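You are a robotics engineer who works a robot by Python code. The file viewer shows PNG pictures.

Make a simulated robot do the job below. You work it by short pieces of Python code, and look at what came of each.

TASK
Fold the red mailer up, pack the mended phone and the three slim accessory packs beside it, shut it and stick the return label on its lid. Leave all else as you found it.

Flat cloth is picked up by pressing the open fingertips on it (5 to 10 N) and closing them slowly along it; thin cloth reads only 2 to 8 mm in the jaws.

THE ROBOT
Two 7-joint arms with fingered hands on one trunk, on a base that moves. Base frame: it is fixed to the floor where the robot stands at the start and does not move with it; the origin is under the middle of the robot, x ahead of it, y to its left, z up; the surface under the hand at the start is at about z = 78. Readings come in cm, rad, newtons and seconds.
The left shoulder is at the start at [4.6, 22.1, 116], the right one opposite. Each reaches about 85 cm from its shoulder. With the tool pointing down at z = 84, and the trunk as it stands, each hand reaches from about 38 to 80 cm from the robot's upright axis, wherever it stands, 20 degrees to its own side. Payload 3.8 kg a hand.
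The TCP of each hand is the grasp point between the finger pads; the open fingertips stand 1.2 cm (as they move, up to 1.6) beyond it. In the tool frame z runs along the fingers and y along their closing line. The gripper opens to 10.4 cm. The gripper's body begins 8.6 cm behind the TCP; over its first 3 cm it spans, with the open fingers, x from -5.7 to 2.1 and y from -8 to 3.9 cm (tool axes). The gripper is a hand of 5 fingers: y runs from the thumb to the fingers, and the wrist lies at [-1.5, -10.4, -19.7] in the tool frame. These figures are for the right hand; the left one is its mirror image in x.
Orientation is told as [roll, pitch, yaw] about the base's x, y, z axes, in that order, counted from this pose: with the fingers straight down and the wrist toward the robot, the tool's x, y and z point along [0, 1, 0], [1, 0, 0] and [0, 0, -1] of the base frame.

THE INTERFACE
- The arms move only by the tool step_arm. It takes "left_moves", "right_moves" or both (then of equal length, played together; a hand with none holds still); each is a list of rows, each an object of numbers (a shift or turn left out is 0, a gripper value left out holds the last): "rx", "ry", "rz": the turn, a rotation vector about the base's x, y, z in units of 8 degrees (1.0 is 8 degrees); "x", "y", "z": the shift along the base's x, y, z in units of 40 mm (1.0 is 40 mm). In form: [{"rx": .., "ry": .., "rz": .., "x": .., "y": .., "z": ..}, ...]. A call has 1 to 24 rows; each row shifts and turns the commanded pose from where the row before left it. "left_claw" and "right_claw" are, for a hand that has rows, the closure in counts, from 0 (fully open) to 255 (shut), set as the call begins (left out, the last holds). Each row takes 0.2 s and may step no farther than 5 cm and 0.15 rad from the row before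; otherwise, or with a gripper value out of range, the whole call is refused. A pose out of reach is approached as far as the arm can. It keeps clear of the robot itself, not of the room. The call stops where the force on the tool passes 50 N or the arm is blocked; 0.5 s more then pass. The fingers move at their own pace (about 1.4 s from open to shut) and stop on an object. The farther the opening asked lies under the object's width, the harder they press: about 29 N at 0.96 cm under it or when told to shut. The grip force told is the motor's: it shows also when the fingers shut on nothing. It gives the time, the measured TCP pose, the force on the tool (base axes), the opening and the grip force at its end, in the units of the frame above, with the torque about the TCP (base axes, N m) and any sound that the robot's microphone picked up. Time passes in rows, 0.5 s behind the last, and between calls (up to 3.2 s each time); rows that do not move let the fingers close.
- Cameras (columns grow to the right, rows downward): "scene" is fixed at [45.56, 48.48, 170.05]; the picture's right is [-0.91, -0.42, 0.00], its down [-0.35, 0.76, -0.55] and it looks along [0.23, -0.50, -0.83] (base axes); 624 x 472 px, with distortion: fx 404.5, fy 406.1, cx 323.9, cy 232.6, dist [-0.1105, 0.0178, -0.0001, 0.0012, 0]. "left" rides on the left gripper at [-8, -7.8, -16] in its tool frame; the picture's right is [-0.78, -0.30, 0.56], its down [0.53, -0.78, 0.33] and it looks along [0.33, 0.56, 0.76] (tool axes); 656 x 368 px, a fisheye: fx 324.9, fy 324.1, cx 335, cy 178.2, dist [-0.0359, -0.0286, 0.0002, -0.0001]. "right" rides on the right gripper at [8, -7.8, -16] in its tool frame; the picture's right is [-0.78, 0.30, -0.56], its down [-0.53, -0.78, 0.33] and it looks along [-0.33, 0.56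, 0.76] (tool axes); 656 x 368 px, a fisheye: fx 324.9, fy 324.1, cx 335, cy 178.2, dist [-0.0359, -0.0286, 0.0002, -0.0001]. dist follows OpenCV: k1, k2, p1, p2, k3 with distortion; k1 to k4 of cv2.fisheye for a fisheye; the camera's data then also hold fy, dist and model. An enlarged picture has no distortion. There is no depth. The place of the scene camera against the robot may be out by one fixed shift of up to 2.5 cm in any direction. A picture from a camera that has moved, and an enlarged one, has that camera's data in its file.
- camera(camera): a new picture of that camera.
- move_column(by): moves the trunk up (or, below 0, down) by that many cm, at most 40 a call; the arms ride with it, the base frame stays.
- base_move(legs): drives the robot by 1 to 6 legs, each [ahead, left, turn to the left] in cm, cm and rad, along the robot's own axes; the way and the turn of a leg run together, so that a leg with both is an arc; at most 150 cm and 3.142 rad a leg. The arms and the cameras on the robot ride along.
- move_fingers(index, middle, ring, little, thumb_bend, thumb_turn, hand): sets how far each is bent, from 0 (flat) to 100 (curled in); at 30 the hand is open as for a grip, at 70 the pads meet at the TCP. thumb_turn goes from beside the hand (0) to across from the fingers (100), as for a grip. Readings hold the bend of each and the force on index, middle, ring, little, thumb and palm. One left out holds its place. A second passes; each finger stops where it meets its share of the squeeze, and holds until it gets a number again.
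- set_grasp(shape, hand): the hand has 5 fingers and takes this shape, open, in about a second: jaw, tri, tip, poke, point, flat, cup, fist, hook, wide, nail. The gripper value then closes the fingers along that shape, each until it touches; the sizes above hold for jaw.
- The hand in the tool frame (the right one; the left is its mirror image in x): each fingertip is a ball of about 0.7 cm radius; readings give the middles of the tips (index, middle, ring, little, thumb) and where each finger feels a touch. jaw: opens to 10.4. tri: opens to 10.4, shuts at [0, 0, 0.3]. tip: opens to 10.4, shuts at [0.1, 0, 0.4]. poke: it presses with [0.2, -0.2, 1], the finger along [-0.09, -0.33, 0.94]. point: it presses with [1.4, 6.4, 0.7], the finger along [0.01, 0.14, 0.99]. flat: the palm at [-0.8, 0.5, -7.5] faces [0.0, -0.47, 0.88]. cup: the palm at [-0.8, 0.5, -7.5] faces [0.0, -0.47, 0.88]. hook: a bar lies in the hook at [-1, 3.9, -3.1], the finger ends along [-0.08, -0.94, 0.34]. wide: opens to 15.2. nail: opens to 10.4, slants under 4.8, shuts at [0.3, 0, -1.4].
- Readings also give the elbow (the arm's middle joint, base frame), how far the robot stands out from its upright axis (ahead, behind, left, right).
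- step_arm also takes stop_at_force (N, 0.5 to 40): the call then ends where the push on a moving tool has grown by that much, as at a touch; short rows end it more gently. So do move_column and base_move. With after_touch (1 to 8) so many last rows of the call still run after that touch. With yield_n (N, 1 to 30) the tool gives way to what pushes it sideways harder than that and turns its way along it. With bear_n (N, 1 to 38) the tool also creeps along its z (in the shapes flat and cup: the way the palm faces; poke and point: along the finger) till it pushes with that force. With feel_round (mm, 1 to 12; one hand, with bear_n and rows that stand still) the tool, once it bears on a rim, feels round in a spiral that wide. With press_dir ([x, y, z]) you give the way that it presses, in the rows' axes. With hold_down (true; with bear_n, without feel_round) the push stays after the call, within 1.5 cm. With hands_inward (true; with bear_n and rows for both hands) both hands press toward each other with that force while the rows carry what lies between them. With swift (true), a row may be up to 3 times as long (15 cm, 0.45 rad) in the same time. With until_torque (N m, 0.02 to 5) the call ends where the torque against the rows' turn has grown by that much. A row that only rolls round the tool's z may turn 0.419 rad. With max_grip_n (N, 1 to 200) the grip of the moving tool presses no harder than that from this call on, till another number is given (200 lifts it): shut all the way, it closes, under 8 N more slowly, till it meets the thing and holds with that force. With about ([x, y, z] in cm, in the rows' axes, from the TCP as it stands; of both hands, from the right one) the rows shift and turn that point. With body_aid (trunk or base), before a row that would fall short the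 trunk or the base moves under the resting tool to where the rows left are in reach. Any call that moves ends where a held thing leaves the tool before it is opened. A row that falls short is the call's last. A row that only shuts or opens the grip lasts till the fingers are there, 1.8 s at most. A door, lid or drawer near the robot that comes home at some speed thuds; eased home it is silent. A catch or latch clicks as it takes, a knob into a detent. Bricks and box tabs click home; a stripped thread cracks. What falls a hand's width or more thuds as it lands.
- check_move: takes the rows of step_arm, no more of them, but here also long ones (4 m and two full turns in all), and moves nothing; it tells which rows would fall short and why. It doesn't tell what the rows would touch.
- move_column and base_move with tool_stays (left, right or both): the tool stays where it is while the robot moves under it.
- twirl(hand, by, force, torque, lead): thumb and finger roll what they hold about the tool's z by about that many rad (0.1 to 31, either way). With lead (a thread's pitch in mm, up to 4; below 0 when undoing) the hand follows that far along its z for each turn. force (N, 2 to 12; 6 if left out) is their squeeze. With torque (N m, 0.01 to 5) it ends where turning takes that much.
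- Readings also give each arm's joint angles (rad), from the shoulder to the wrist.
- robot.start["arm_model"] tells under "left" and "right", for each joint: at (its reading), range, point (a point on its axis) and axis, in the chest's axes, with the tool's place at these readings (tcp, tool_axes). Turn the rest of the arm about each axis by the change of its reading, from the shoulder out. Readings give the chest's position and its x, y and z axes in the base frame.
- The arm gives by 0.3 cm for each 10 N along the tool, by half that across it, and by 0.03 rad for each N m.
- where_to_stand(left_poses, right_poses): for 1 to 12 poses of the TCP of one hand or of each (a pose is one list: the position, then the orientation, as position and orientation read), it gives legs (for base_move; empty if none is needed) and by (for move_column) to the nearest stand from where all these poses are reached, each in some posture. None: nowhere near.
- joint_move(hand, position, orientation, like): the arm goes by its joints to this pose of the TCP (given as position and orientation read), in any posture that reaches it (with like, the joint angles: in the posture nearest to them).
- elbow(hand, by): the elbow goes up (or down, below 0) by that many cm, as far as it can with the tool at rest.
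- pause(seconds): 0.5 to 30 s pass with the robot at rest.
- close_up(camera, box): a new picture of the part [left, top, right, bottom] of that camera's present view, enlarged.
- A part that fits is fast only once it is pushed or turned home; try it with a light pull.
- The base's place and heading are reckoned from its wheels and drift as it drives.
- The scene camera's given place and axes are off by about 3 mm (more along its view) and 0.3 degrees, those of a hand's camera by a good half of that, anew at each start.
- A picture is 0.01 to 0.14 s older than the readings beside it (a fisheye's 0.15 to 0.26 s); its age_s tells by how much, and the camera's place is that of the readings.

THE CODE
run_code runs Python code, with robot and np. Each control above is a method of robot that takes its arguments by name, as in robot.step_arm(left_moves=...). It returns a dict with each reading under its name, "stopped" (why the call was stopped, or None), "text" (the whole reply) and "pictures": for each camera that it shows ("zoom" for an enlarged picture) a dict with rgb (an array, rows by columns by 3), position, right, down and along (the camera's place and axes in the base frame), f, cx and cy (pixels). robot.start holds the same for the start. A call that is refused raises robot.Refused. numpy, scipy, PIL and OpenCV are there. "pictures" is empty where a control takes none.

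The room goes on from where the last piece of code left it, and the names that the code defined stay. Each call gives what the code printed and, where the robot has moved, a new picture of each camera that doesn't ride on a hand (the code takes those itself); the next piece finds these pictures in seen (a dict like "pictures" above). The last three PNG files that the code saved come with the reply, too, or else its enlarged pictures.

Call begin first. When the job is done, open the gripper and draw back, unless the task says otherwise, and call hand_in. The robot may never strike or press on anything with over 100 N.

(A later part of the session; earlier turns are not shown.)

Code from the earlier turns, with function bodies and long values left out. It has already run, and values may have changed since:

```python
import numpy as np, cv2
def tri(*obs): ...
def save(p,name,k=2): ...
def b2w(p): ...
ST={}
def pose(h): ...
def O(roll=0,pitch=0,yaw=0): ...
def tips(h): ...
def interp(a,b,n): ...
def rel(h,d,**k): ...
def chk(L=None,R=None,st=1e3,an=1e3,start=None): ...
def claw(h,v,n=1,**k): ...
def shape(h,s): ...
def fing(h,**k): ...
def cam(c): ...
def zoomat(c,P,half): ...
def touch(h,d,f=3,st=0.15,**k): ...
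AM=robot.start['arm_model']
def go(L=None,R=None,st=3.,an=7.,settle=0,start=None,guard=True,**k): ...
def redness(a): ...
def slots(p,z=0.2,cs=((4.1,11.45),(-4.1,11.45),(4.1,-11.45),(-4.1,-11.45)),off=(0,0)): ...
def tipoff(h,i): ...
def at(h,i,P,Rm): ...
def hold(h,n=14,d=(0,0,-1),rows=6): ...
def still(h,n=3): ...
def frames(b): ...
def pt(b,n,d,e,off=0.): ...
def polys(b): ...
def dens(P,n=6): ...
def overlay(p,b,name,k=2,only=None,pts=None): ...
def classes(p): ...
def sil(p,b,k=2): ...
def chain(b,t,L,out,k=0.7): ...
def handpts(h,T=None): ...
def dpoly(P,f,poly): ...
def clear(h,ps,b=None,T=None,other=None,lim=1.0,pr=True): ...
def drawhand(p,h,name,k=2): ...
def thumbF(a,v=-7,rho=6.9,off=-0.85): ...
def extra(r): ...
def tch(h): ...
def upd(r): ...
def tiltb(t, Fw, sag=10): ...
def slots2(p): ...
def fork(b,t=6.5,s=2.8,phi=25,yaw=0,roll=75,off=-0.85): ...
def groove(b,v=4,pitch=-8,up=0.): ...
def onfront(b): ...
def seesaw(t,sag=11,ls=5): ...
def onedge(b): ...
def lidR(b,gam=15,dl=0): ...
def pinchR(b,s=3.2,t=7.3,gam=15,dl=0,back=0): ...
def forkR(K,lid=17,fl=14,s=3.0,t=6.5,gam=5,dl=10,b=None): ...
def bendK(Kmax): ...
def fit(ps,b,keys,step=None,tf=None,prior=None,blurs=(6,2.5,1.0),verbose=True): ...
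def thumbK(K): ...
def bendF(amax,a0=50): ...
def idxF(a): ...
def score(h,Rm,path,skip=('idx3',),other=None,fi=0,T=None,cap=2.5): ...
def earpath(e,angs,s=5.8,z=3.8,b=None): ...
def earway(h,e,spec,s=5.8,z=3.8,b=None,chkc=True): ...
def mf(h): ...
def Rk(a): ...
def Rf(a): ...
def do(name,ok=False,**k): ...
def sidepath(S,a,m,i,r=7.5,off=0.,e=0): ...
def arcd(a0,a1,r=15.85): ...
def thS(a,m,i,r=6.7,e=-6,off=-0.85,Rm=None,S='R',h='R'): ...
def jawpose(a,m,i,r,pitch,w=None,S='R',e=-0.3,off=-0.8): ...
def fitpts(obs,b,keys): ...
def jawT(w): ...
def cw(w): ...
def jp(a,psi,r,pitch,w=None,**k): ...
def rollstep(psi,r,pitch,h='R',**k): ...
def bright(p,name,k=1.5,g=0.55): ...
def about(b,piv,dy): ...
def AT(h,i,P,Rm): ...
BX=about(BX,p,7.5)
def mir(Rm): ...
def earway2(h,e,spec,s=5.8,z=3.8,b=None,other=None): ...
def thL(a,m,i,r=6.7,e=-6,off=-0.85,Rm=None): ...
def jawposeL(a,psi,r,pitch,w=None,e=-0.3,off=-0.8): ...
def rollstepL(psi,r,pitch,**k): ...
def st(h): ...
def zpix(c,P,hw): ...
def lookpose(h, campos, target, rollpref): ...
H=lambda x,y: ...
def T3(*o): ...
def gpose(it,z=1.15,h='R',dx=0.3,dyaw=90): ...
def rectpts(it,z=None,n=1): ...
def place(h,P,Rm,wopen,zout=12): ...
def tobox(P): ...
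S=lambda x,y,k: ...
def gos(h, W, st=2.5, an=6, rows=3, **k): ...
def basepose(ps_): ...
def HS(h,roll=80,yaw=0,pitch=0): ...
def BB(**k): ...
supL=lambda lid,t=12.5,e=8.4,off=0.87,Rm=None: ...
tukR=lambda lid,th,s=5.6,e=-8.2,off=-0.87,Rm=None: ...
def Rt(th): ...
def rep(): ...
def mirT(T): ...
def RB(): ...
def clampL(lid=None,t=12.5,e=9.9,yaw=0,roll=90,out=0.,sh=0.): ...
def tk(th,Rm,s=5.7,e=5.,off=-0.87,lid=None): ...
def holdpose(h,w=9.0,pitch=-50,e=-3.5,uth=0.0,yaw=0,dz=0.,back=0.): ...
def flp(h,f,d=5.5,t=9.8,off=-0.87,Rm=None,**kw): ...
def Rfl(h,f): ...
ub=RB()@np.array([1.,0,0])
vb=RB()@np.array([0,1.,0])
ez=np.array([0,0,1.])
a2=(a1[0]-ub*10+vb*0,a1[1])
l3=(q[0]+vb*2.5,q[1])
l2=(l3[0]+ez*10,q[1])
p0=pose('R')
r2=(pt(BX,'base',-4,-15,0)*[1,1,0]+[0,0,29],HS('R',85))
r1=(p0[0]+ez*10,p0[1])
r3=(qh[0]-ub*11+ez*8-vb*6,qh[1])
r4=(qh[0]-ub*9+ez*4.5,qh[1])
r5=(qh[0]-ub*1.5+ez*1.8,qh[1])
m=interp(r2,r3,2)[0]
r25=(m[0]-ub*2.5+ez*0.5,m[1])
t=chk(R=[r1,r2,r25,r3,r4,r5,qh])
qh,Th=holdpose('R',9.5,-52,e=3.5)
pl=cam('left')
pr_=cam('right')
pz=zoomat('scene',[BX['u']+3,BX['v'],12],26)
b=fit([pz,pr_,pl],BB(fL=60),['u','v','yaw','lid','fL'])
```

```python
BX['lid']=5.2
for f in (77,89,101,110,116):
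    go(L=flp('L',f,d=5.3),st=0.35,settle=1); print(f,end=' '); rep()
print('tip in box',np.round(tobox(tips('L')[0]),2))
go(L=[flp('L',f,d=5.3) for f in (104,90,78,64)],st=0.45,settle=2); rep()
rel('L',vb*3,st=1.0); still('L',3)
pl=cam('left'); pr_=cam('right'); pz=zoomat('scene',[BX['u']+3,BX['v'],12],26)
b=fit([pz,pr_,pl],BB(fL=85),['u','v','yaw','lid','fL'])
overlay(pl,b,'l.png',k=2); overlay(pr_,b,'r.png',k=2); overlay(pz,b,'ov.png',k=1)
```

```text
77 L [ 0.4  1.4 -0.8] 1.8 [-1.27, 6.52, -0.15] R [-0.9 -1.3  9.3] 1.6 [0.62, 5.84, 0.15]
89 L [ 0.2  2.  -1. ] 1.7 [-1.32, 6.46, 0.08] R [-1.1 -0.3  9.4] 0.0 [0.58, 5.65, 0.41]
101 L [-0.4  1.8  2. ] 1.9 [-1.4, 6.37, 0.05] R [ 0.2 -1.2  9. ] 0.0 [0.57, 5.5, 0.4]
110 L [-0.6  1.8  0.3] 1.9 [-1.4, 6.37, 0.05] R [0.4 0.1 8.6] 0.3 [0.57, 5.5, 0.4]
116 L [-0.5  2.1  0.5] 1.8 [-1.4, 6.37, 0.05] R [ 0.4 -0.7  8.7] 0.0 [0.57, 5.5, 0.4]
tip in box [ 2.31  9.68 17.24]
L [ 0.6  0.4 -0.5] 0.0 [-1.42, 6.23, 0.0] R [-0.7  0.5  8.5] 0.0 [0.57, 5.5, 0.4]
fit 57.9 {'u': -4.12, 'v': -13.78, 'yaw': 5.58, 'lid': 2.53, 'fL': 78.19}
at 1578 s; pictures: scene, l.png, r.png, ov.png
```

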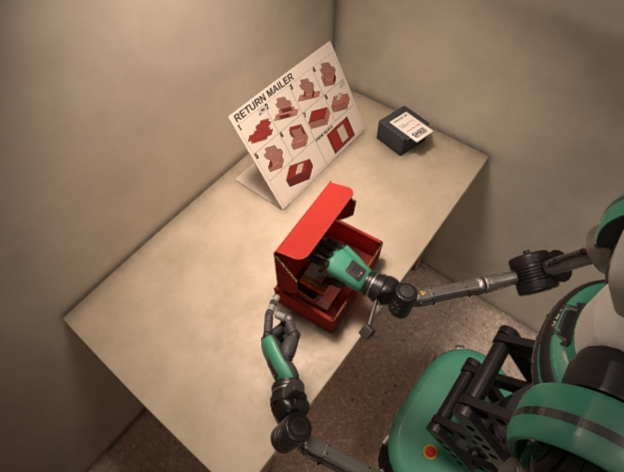

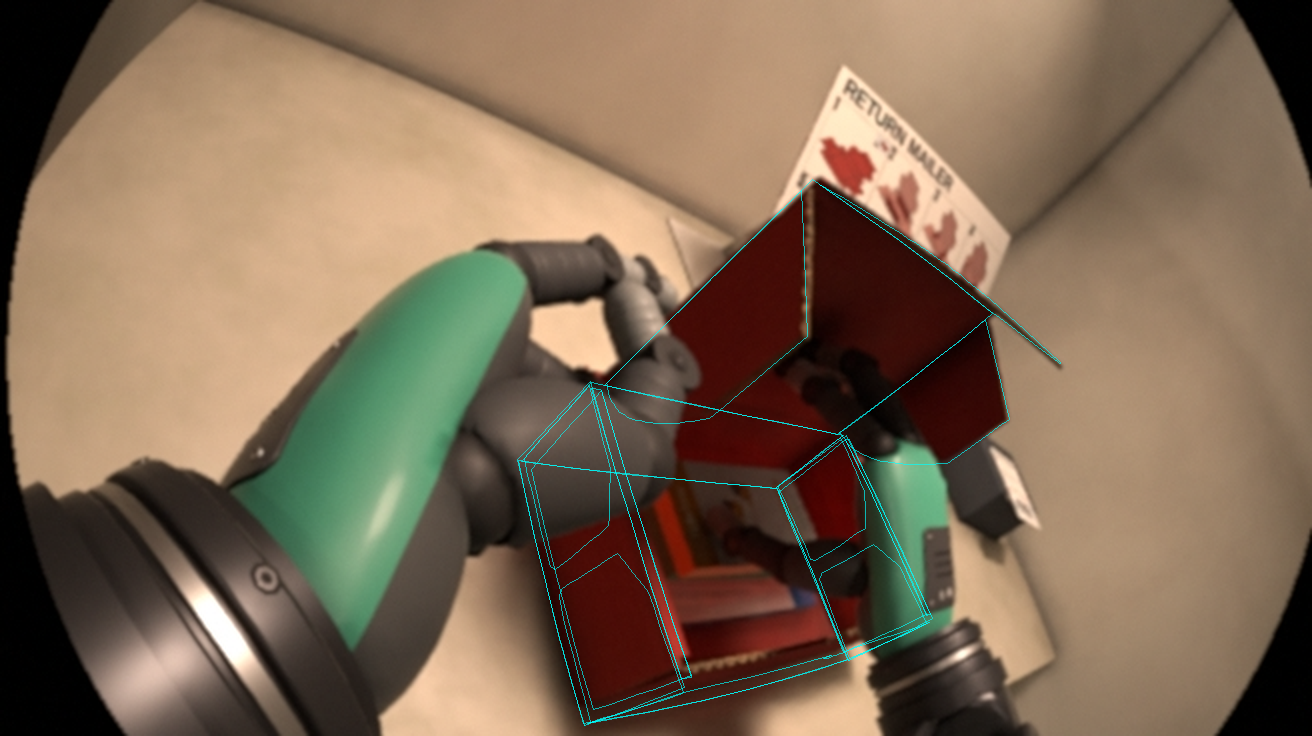

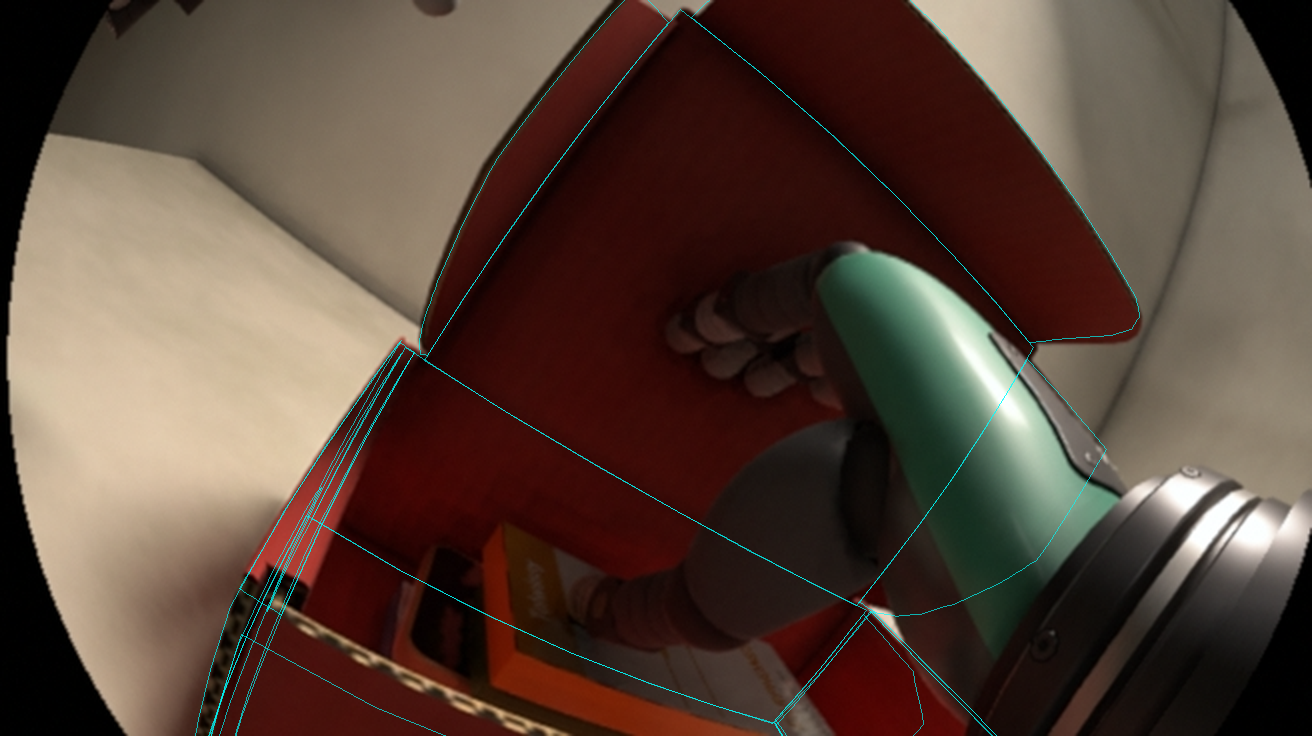

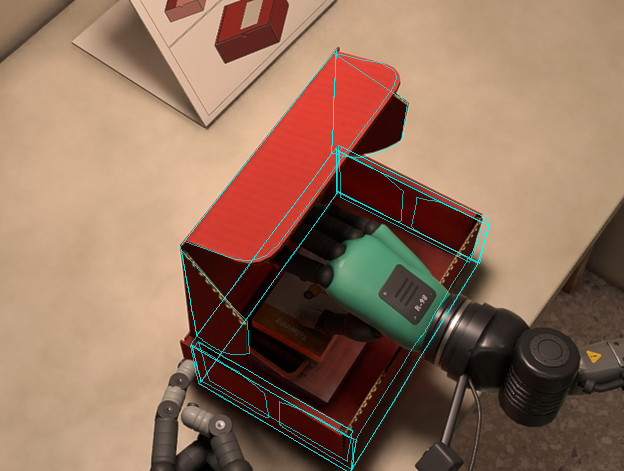

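```python
b=fit([pz,pr_,pl],BB(fL=80),['u','v','yaw','lid','fL','K','F'])
BX.update({k:b[k] for k in ('u','v','yaw','lid','K')})
go(L=flp('L',70,d=5.3),st=1.0)
go(L=[flp('L',f,d=5.3) for f in (80,92,104,114,122)],st=0.4,settle=3); rep(); print('tip in box',np.round(tobox(tips('L')[0]),2))
go(L=[flp('L',f,d=5.3) for f in (108,92,78,64)],st=0.45,settle=2)
rel('L',vb*3,st=1.0); still('L',3)
pl=cam('left'); pr_=cam('right'); pz=zoomat('scene',[BX['u']+3,BX['v'],12],26)
b=fit([pz,pr_,pl],BB(fL=85),['u','v','yaw','lid','fL','K'])
overlay(pl,b,'l.png',k=2); overlay(pr_,b,'r.png',k=2); overlay(pz,b,'ov.png',k=1)
```

```text
fit 56.2 {'u': -4.3, 'v': -13.82, 'yaw': 5.42, 'lid': 5.68, 'fL': 77.9, 'K': 85.9, 'F': 99.33}
L [-0.3  0.9  0.2] 1.6 [-1.41, 6.38, 0.12] R [ 0.  -0.1  8.4] 0.0 [0.6, 5.13, 0.48]
tip in box [ 3.25  8.79 17.29]
fit 47.4 {'u': -4.25, 'v': -13.78, 'yaw': 5.63, 'lid': 7.86, 'fL': 85.3, 'K': 85.05}
at 1592 s; pictures: scene, l.png, r.png, ov.png
```

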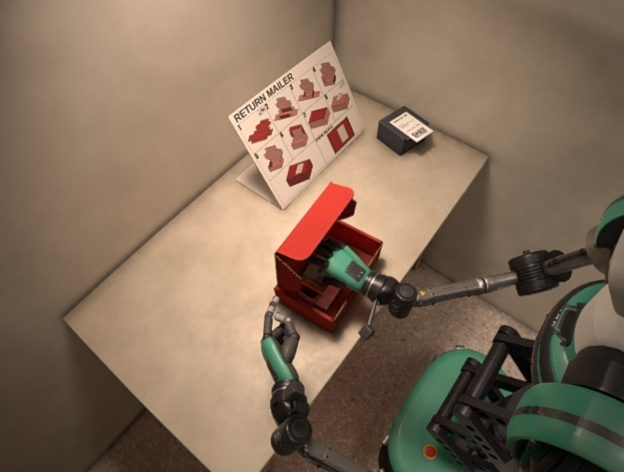

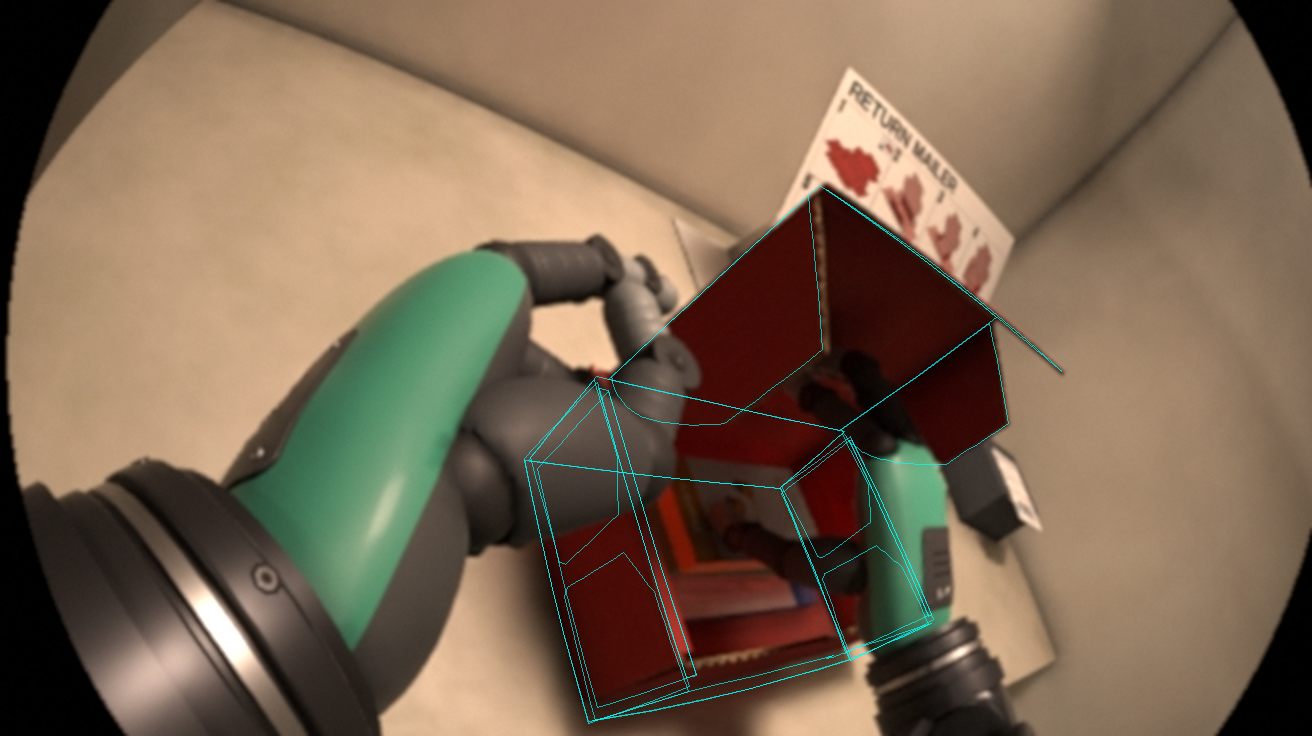

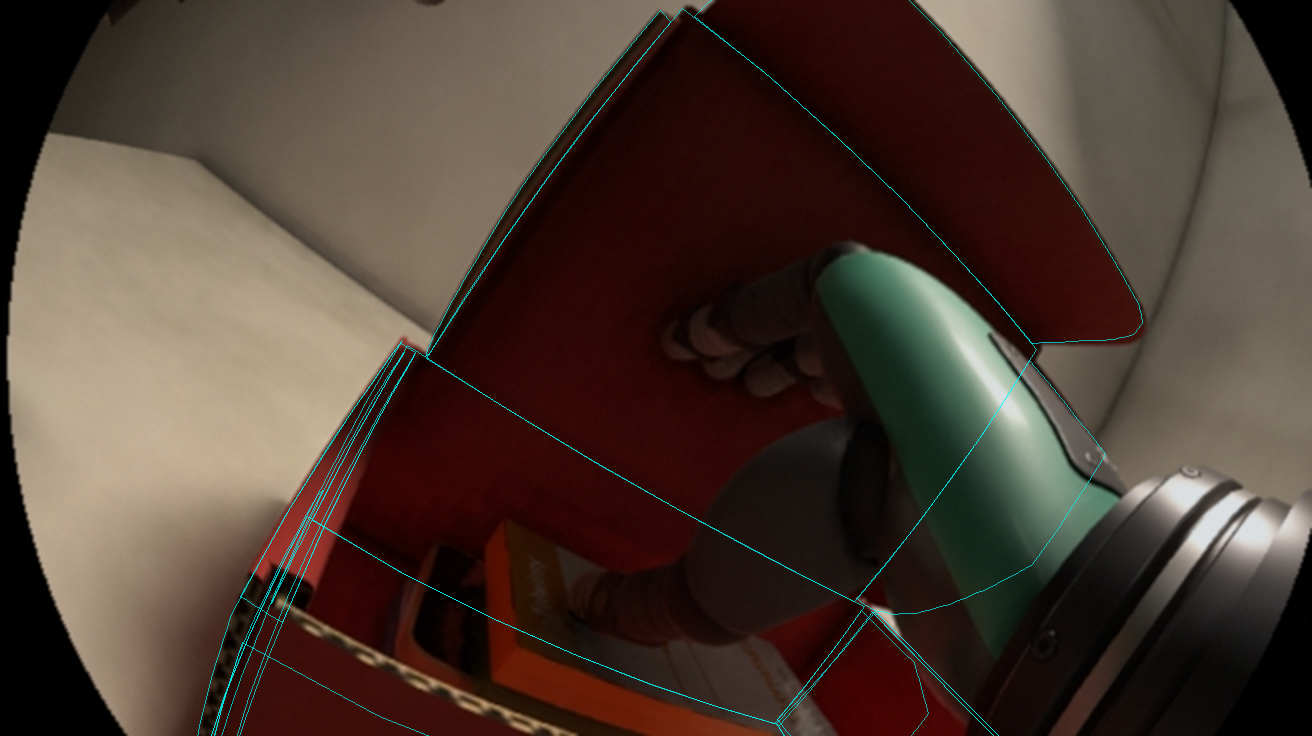

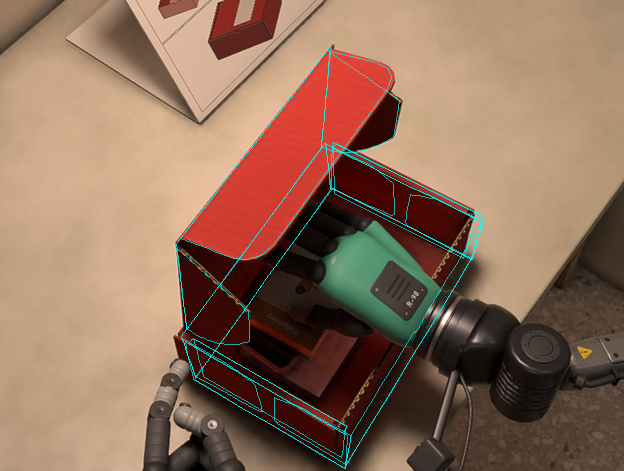

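```python
BX.update(u=-3.6,v=-13.8,yaw=5.5,K=88.5,F=88,lid=4.5,fL=85)
pR=pose('R'); go(R=(pR[0]+ez*1.3-ub*0.3,None),st=0.4); go(R=(pR[0]+ez*2.7-ub*2,None),st=0.8); go(R=(pR[0]+ez*5.5-ub*9,None),st=1.5)
gos('R',[r3]); shape('R','point'); fing('R',thumb_bend=100); print(ST['right_fingertips'])
gos('R',[r25,r2])
rel('L',vb*2+ez*2-ub*3,st=1.5); still('L',3)
pl=cam('left'); pr_=cam('right'); pz=zoomat('scene',[BX['u']+1,BX['v'],11],22)
b=fit([pz,pr_,pl],BX,['u','v','yaw','lid','fL','fR','tuck','K','F'],prior={'K':1.0,'F':1.0})
overlay(pl,b,'l.png',k=2); overlay(pr_,b,'r.png',k=2); overlay(pz,b,'ov.png',k=2)
```

```text
[[1.41, 6.25, 0.05], [-1.01, -0.66, -5.81], [-2.47, -1.0, -6.25], [-3.71, -1.04, -6.58], [1.88, 3.42, -3.21]]
fit 130.8 {'u': -3.4, 'v': -13.86, 'yaw': 5.48, 'lid': 5.35, 'fL': 74.46, 'fR': 85.47, 'tuck': 70.56, 'K': 88.62, 'F': 88.07}
at 1612 s; pictures: scene, l.png, r.png, ov.png
```

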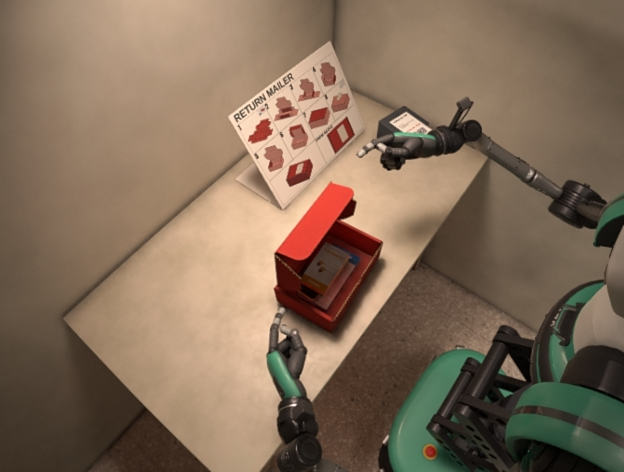

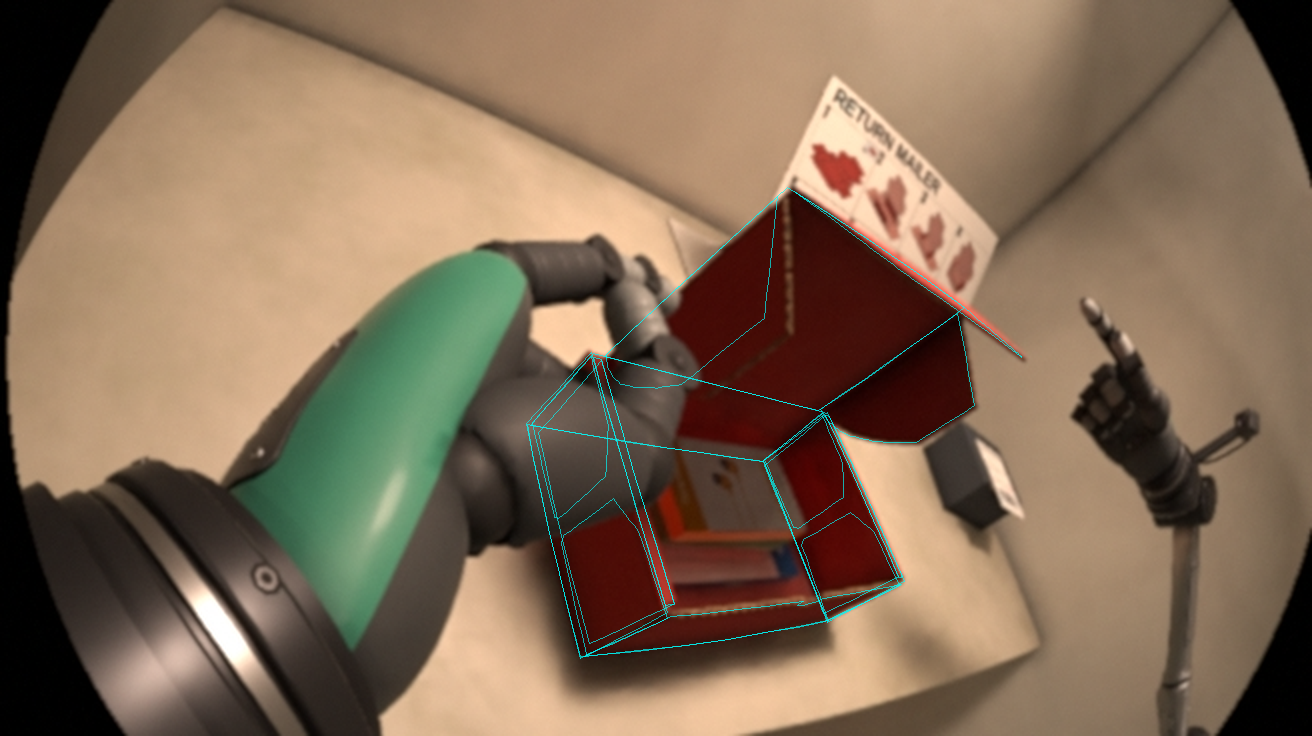

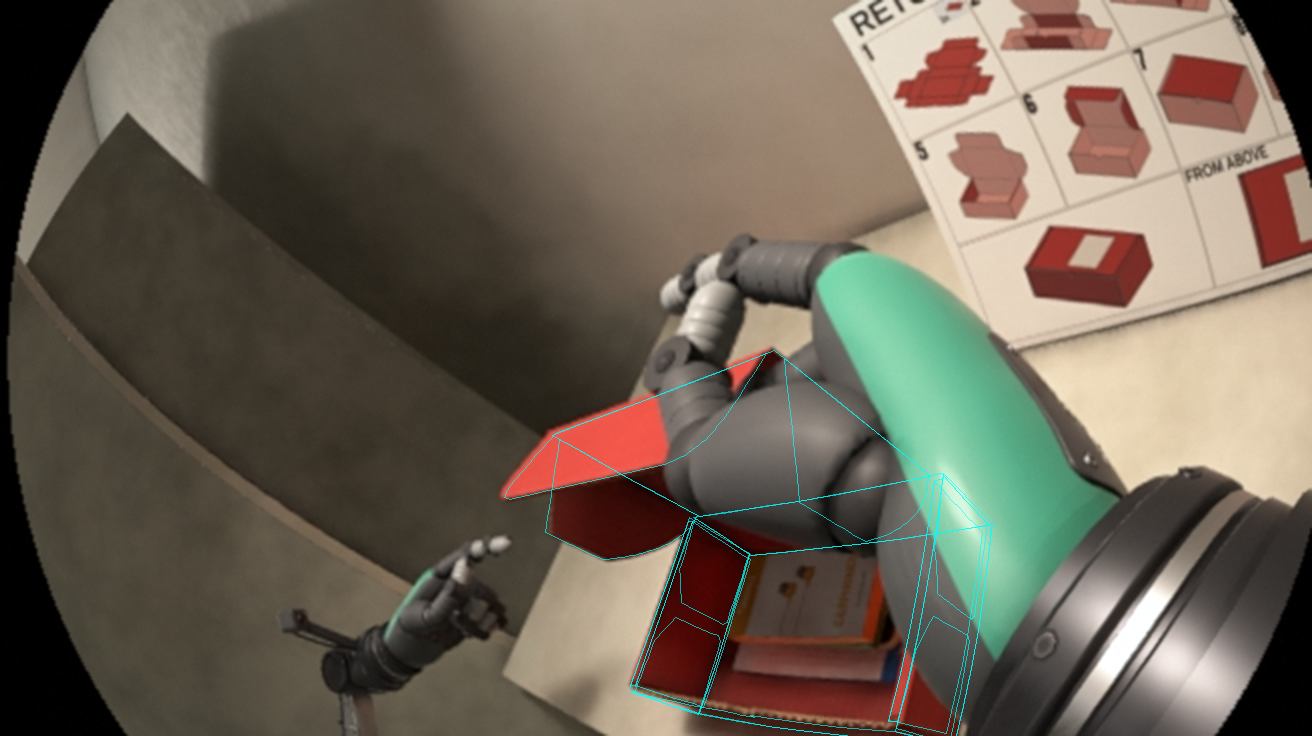

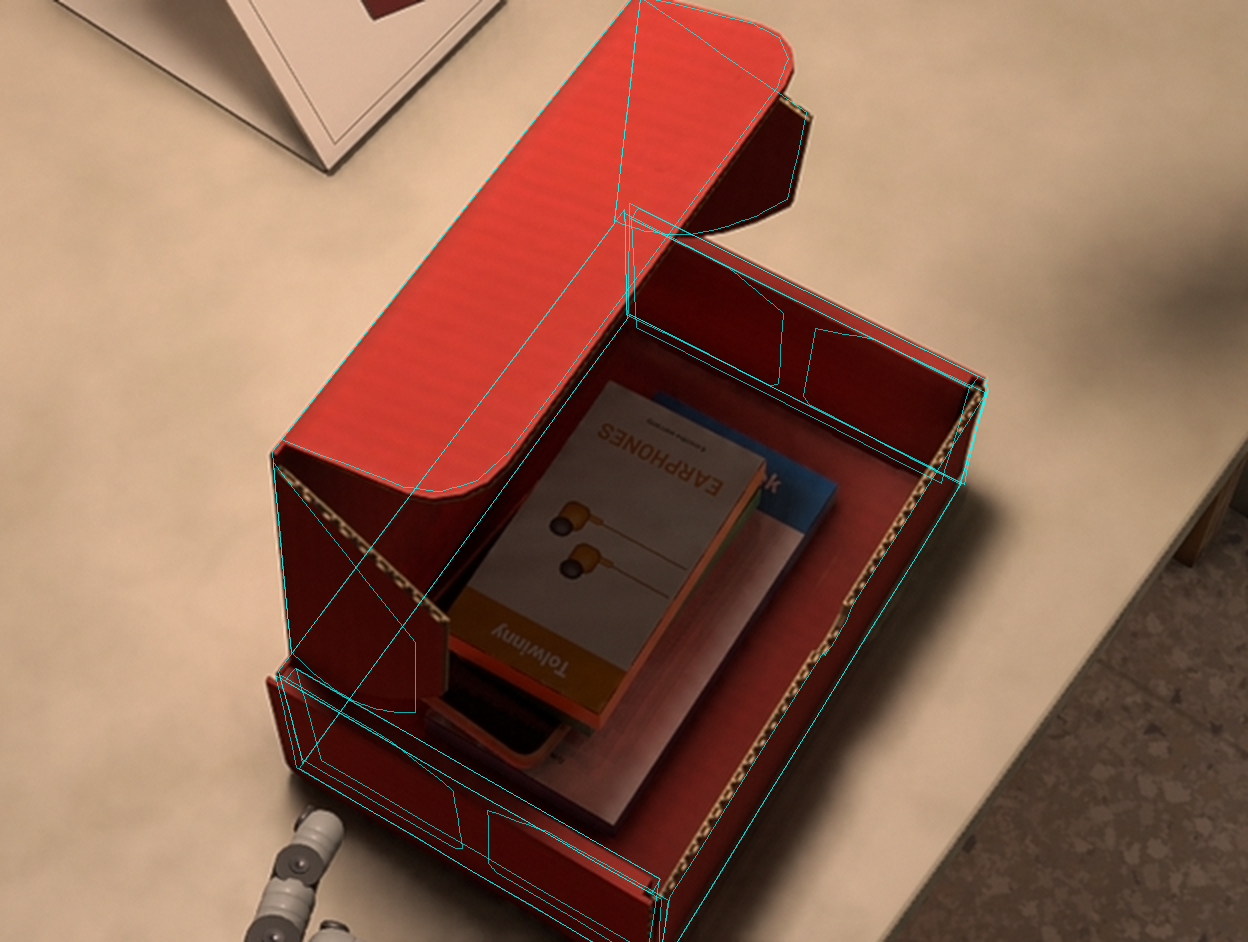

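```python
b['fL']=86; BX.update(b)
P=tri((pz,H(447,620)),(pl,H(791,333))); P=P[0] if isinstance(P,tuple) else P
c=tobox(P); print(np.round(c,2),'flap angle',np.degrees(np.arccos((c[1]-11)/6.7)))
P=tri((pz,H(811,117)),(pl,H(974,405))); P=P[0] if isinstance(P,tuple) else P
c=tobox(P); print(np.round(c,2),'flap angle',np.degrees(np.arccos((-c[1]-11)/6.7)))
def lidang(phi): return 90-phi+(90-BX['K'])
def lidR_(phi,t,off=-0.87,e=0.,Rm=None): return AT('R',0,pt(BB(lid=lidang(phi)),'lid',t,e,off),RLID if Rm is None else Rm)
def tukL_(phi,th,s=5.3,off=-0.87,e=0.,Rm=None): return AT('L',0,pt(BB(lid=lidang(phi),tuck=th),'tuck',s,e,off),RTK if Rm is None else Rm)
RLID=RB()@O(25,0,0); RTK=HS('L',75,-28)
for phi,t in [(86,13.7),(75,13.4),(65,13),(55,12),(45,11),(28,11),(10,11),(0,11)]:
    print(phi,end=''); clear('R',lidR_(phi,t),BB(lid=lidang(phi)),lim=1.2)
for phi,th,s in [(42,70,5.8),(42,88,5.6),(40,104,5.4),(28,104,5.3),(23,104,5.2),(21,104,5.0)]:
    bb=BB(lid=lidang(phi),tuck=th)
    print(phi,th,'tip',np.round(tobox(pt(bb,'tuck',7.1,0)),2),end=''); clear('L',tukL_(phi,th,s),bb,other=lidR_(phi,11),lim=2.0)
print(chk(L=[tukL_(42,50),tukL_(42,70),tukL_(40,104),tukL_(23,104)])[:200])
print(chk(R=[lidR_(86,19),lidR_(86,13.7),lidR_(45,11),lidR_(0,11)])[:200])
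```

```text
[ 0.11 11.68 19.53] flap angle 84.19377124922657
[  0.33 -11.36  19.33] flap angle 86.89635255127908
86    R [ -1.6 -15.   20.9] tuck/lit2:-0.86 tuck/ring1:-0.8 tuck/ring3:-0.77 tuck/mid1:-0.77 tuck/mid2:-0.73 tuck/lit3:-0.68 tuck/mid3:-0.68 tuck/lit1:-0.57 tuck/ring2:-0.56
75    R [ -4.2 -15.2  20.4] tuck/ring1:-0.69 tuck/ring2:-0.62 tuck/mid1:-0.6 tuck/mid2:-0.53 tuck/ring3:-0.17 tuck/lit2:-0.03 tuck/lit3:0.02 lid/idx3:0.04 tuck/lit1:0.04
65    R [ -6.2 -15.4  19.3] tuck/ring1:-0.33 tuck/mid1:-0.3 tuck/ring2:-0.26 tuck/mid2:-0.23 lid/idx3:0.04 tuck/lit1:0.4 tuck/lit2:0.47 tuck/ring3:0.64 tuck/lit3:0.75
55    R [ -7.7 -15.6  17.5] tuck/mid1:-0.63 tuck/ring1:-0.61 tuck/mid2:-0.56 tuck/ring2:-0.54 lid/idx3:0.04 tuck/lit1:0.11 tuck/lit2:0.18 lid/mid1:0.49 lid/mid2:0.62
45    R [ -8.7 -15.7  15.6] tuck/ring1:-0.93 tuck/ring2:-0.86 tuck/mid1:-0.85 tuck/mid2:-0.78 lid/mid1:-0.55 tuck/lit1:-0.3 lid/mid2:-0.29 lid/ring1:-0.27 tuck/lit2:-0.23
28    R [-10.8 -15.9  13.1] lid/ring1:-0.19 lid/mid1:-0.19 tuck/ring1:-0.19 tuck/mid1:-0.19 lid/mid2:-0.12 lid/ring2:-0.12 tuck/mid2:-0.12 tuck/ring2:-0.12 lid/idx3:0.04
10    R [-12.2 -16.   10. ] lid/idx3:0.04 lid/ring1:1.03 tuck/ring1:1.03 lid/mid1:1.09 tuck/mid1:1.09 lid/ring2:1.1 tuck/ring2:1.1 lid/mid2:1.16 tuck/mid2:1.16
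0    R [-12.5 -16.    8.1] lid/idx3:0.04
42 70 tip [-9.43  0.   14.45]    L [-17.5 -17.8  14.5] tuck/idx3:0.04 tuck/idx2:0.59 tuck/idx1:1.71
42 88 tip [-8.09  0.   12.68]    L [-16.5 -17.7  13. ] tuck/idx3:0.04 tuck/idx2:0.7
40 104 tip [-6.62  0.   11.01]    L [-15.5 -17.7  11.6] tuck/idx3:0.04 tuck/idx2:0.74
28 104 tip [-6.98 -0.    7.9 ]    L [-16.2 -17.7   8.5] tuck/idx3:0.04 tuck/idx2:0.73 F/idx3:1.5 F/idx2:1.56
23 104 tip [-6.93  0.    6.6 ]    L [-16.4 -17.7   7.3] tuck/idx3:0.04 F/idx3:0.25 F/idx2:0.31 tuck/idx2:0.71 F/idx1:1.44
21 104 tip [-6.88 -0.    6.08]    L [-16.4 -17.7   6.9] F/idx3:-0.08 F/idx2:-0.03 tuck/idx3:0.04 tuck/idx2:0.7 F/idx1:1.23
every row is in reach | left fingertips at the last pose, as now bent (base frame): [[56.6, 6.0, 86.6], [47.9, 9.2, 85.7], [47.3, 9.9, 84.4], [47.0, 10.6, 83.4], [52.9, 7.9, 87.9]]
every row is in reach | right fingertips at the last pose, as now bent (base frame): [[61.2, 5.3, 86.5], [53.7, 1.5, 90.7], [53.2, 0.0, 90.5], [53.1, -1.2, 90.3], [58.3, 4.4, 90.0]]
at 1612 s; pictures: scene
```

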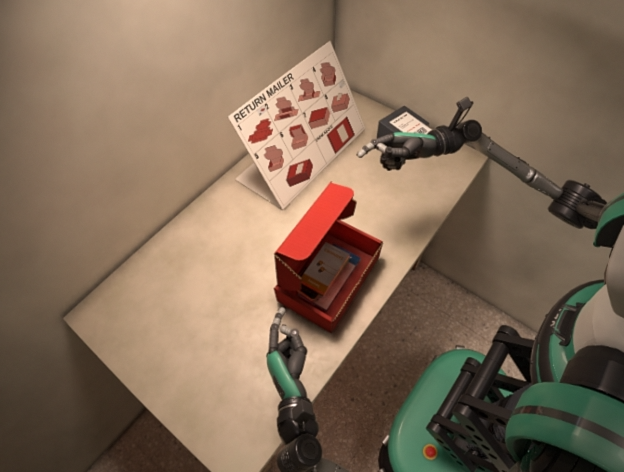

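```python
BX['fL']=84.5; BX['fR']=86.5
rel('R',-vb*4+ez*1,st=1.5)
shape('R','jaw'); claw('R',0,n=2); print(ST['right_fingertips'])
fing('R',thumb_turn=10,thumb_bend=20); still('R',5); print(ST['right_fingertips'],ST['right_bend'])
def lidR_(phi,t,off=-0.87,e=0.,Rm=None): return AT('R',1,pt(BB(lid=lidang(phi)),'lid',t,e,off),RLID if Rm is None else Rm)
RLID=RB()@O(0,0,0)
for phi,t in [(86,13.7),(75,13.4),(65,13),(55,12.5),(45,12),(42,11),(28,11),(10,11),(0,11)]:
    print(phi,end=''); clear('R',lidR_(phi,t),BB(lid=lidang(phi)),other=tukL_(min(phi,42),104) if 20<phi<45 else None,lim=1.5)
print(chk(R=[lidR_(86,22),lidR_(86,13.7),lidR_(45,11),lidR_(0,11)])[:200])
pl=cam('left'); save(pl,'l.png',2)
```

```text
[[0.64, 5.66, 0.33], [-1.09, 5.9, 0.36], [-2.74, 5.88, 0.0], [-4.35, 5.77, -1.87], [0.02, -6.03, 0.29]]
[[0.64, 5.66, 0.33], [-1.09, 5.9, 0.36], [-2.74, 5.88, 0.0], [-4.35, 5.77, -1.87], [4.4, -6.61, -0.8]] [31.0, 30.0, 30.0, 31.0, 34.0, 68.0]
86    R [ -1.5 -12.6  21.8] lid/idx3:-0.2 lid/mid3:0.04 lid/ring3:0.05 tuck/idx3:0.11 tuck/ring3:0.21 lid/idx2:0.34 tuck/idx2:0.34 lid/lit3:0.46 tuck/lit3:0.46
75    R [ -4.  -12.8  21.3] lid/idx3:-0.18 lid/mid3:0.04 lid/ring3:0.11 tuck/idx3:0.41 tuck/ring3:0.52 lid/idx2:0.57 tuck/idx2:0.57 lid/lit3:0.62 tuck/lit3:0.62
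65    R [ -6.1 -13.   20.3] lid/idx3:-0.16 lid/mid3:0.04 lid/ring3:0.17 tuck/idx3:0.8 lid/idx2:0.85 lid/lit3:0.87 tuck/lit3:0.87 tuck/idx2:0.89 tuck/ring3:0.92
55    R [ -7.9 -13.2  18.8] lid/idx3:-0.14 lid/mid3:0.04 lid/ring3:0.23 lid/idx2:1.13 lid/lit3:1.21 tuck/lit3:1.3 tuck/idx3:1.32 tuck/idx2:1.38 lid/ring2:1.39
45    R [ -9.3 -13.3  17.2] lid/idx3:-0.11 lid/mid3:0.04 lid/ring3:0.28 lid/idx2:1.36
42    R [ -9.  -13.3  16.1] other_palm/th3:-0.85 other_idx1/th3:-0.39 lid/idx3:-0.1 lid/mid3:0.04 lid/ring3:0.29 other_mid1/th3:1.27 lid/idx2:1.43
28    R [-10.7 -13.5  14. ] lid/idx3:-0.05 lid/mid3:0.04 lid/ring3:0.35 other_palm/th3:0.6 other_idx1/th3:1.1
10    R [-12.1 -13.6  10.9] lid/idx3:0.03 lid/mid3:0.04 lid/ring3:0.39
0    R [-12.4 -13.6   9. ] lid/mid3:0.04 lid/idx3:0.07 lid/ring3:0.4
every row is in reach | right fingertips at the last pose, as now bent (base frame): [[61.2, 6.9, 86.7], [61.2, 5.2, 86.6], [61.0, 3.6, 87.0], [60.6, 2.0, 88.9], [49.5, 12.1, 87.8]]
at 1618 s; pictures: scene, l.png
```

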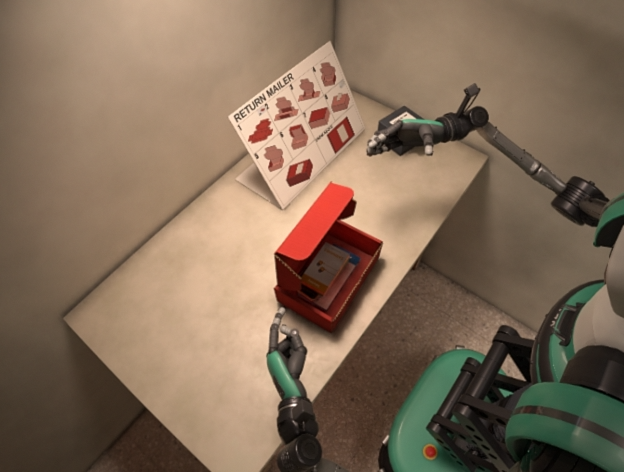

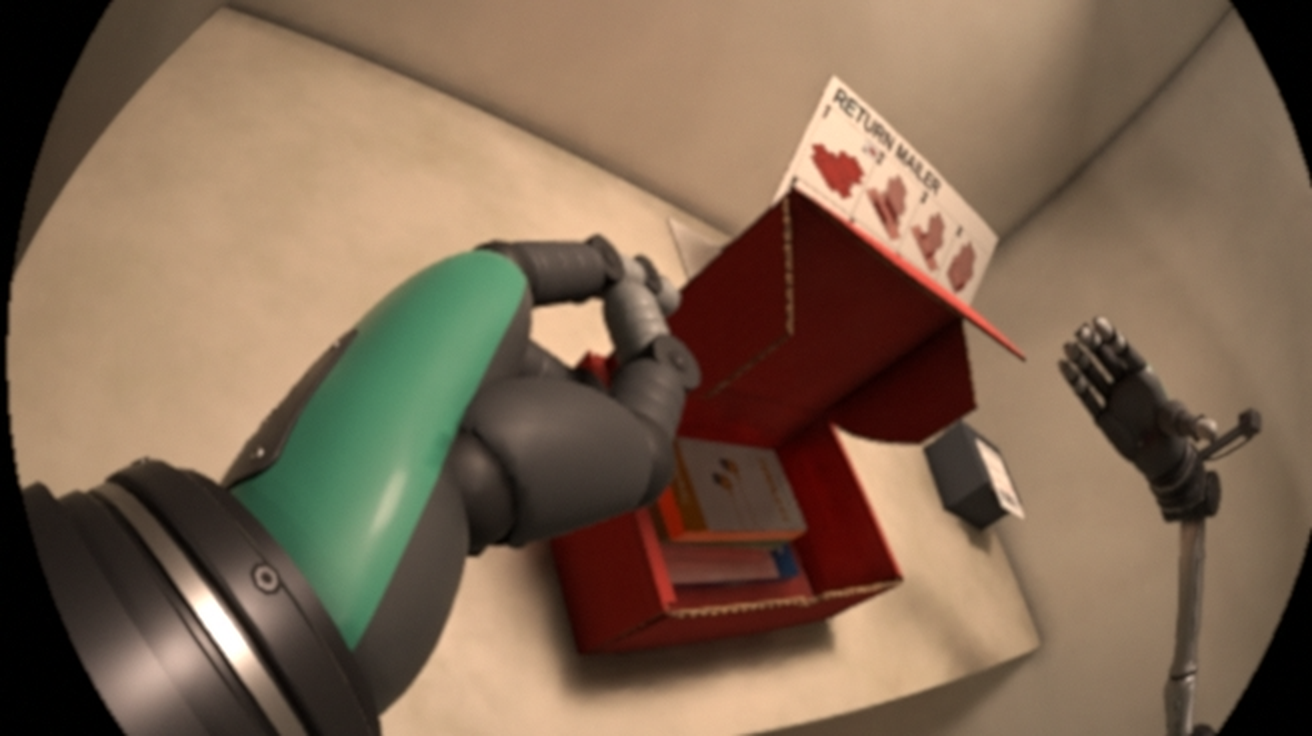

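```python
for i in range(3):
    fing('R',thumb_turn=0,thumb_bend=30); print(ST['right_fingertips'],ST['right_bend'])
for phi,t,th in [(42,11,60),(42,11,70),(42,11,104),(28,11,104),(22,11,104)]:
    print(phi,end=''); clear('R',lidR_(phi,t),BB(lid=lidang(phi),tuck=th),other=tukL_(phi,th),lim=4)
pl=cam('left'); save(pl,'l.png',2)
```

```text
[[0.64, 5.66, 0.33], [-1.09, 5.9, 0.36], [-2.74, 5.88, 0.0], [-4.35, 5.77, -1.87], [7.16, -5.57, -2.09]] [31.0, 30.0, 30.0, 31.0, 34.0, 52.0]
[[0.64, 5.66, 0.33], [-1.09, 5.9, 0.36], [-2.74, 5.88, 0.0], [-4.35, 5.77, -1.87], [8.83, -4.86, -3.68]] [31.0, 30.0, 30.0, 31.0, 30.0, 33.0]
[[0.64, 5.66, 0.33], [-1.09, 5.9, 0.36], [-2.74, 5.88, 0.0], [-4.36, 5.65, -1.9], [10.27, -3.69, -6.17]] [31.0, 30.0, 30.0, 30.0, 34.0, 15.0]
42    R [ -9.  -13.3  16.1] lid/idx3:-0.1 lid/mid3:0.04 lid/ring3:0.29 lid/idx2:1.43 lid/lit3:1.55 lid/mid2:1.74 lid/ring2:1.74 tuck/lit3:2.26 lid/lit2:2.27
42    R [ -9.  -13.3  16.1] lid/idx3:-0.1 lid/mid3:0.04 lid/ring3:0.29 lid/idx2:1.43 lid/lit3:1.55 lid/mid2:1.74 lid/ring2:1.74 tuck/lit3:2.26 lid/lit2:2.27
42    R [ -9.  -13.3  16.1] lid/idx3:-0.1 lid/mid3:0.04 lid/ring3:0.29 lid/idx2:1.43 lid/lit3:1.55 lid/mid2:1.74 lid/ring2:1.74 tuck/lit3:2.26 lid/lit2:2.27
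28    R [-10.7 -13.5  14. ] lid/idx3:-0.05 lid/mid3:0.04 lid/ring3:0.35 lid/idx2:1.67 lid/mid2:1.83 lid/lit3:1.92 lid/ring2:2.01 tuck/lit3:3 tuck/idx3:3.01
22    R [-11.3 -13.5  13. ] lid/idx3:-0.02 lid/mid3:0.04 lid/ring3:0.37 lid/idx2:1.74 lid/mid2:1.84 lid/lit3:2.04 lid/ring2:2.08 tuck/idx3:3.02 tuck/ring3:3.2
at 1622 s; pictures: scene, l.png
```

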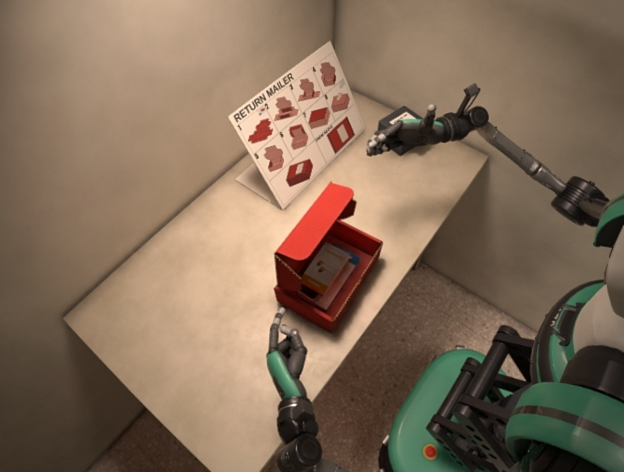

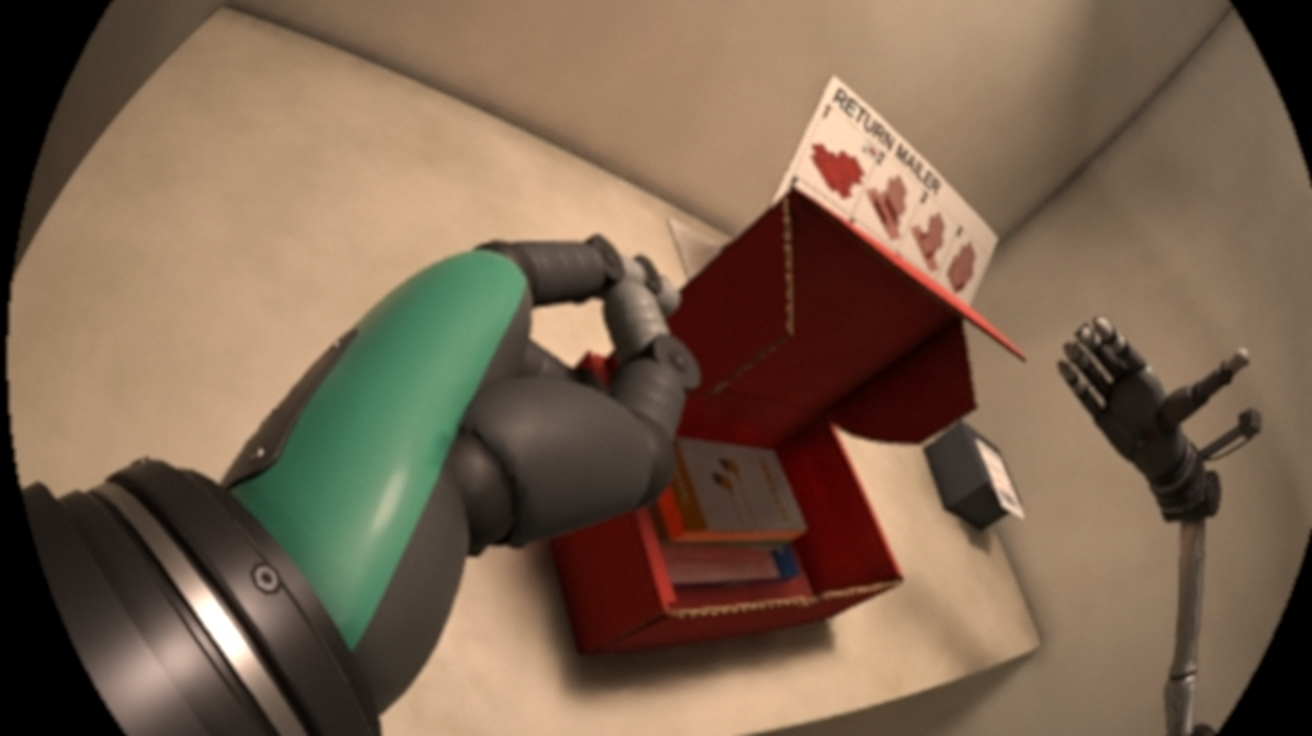

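```python
phi0=90-BX['lid']+(90-BX['K'])
q1=lidR_(phi0,13.6,off=-2.3,e=-0.7); q0=(q1[0]+ez*7,q1[1]); p0=pose('R'); m=(q0[0]-vb*8+ez*3,q0[1]); u0=(p0[0]+ez*2,p0[1])
for a,c in [(u0,m),(m,q0),(q0,q1)]:
    for x in interp(a,c,4): clear('R',x,BX,other=pose('L'),lim=1.5)
t=chk(R=[u0,m,q0,q1]); print(t[:100])
assert t.startswith('every')
gos('R',[u0,m,q0]); go(R=q1,st=1.0); print(ST['right_joint angles'],b2w(ST['right_elbow']).round(1))
for phi,t in [(84,13.6),(78,13.3),(72,13.0),(66,12.7)]:
    go(R=lidR_(phi,t,off=-1.0,e=-0.7),st=0.35,settle=1); print(phi,end=' '); st('R')
pl=cam('left'); pr_=cam('right'); pz=zoomat('scene',[BX['u']+1,BX['v'],11],22)
b=fit([pz,pr_,pl],BB(lid=lidang(67)),['u','v','yaw','lid'])
overlay(pl,b,'l.png',k=2); overlay(pr_,b,'r.png',k=2); overlay(pz,b,'ov.png',k=2)
```

```text
R [ -4.2 -30.2  31.9] 
    R [ -2.5 -27.2  31.9] 
    R [ -0.9 -24.1  31.9] 
    R [  0.8 -21.1  31.8] 
    R [  0.6 -19.1  31.1] 
    R [  0.4 -17.1  30.3] 
    R [  0.2 -15.1  29.6] 
    R [ -0.  -13.1  28.8] 
    R [ -0.  -13.1  27.1] 
    R [ -0.  -13.1  25.3] 
    R [ -0.  -13.1  23.6] lid/idx3:1.39 tuck/idx3:1.39
    R [ -0.  -13.1  21.8] lid/idx3:1.23 lid/ring3:1.47 lid/mid3:1.47
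every row is in reach | right fingertips at the last pose, as now bent (base frame): [[73.4, 4.7, 99
[1.501, 0.173, -1.197, 1.382, 0.757, -1.504, 0.972] [-26.3 -42.9  32.9]
84 [ -1.75 -13.42  21.61] w 14.24 [ 0.4 -0.8  0.8] [0.3, 0.0, 0.1, 0.0, 0.0, 0.1]
78 [ -3.26 -13.29  21.3 ] w 14.25 [ 1.   0.  -0.1] [0.6, 0.0, 0.1, 0.0, 0.0, 0.0]
72 [ -4.46 -13.52  20.75] w 14.25 [ 1.2 -0.   1.4] [1.1, 0.0, 0.0, 0.0, 0.0, 0.0]
66 [ -5.49 -13.76  20.17] w 14.24 [1.6 1.2 1.5] [1.6, 0.0, 0.1, 0.0, 0.0, 0.0]
fit 61.4 {'u': -3.53, 'v': -13.75, 'yaw': 5.62, 'lid': 23.52}
at 1637 s; pictures: scene, l.png, r.png, ov.png
```

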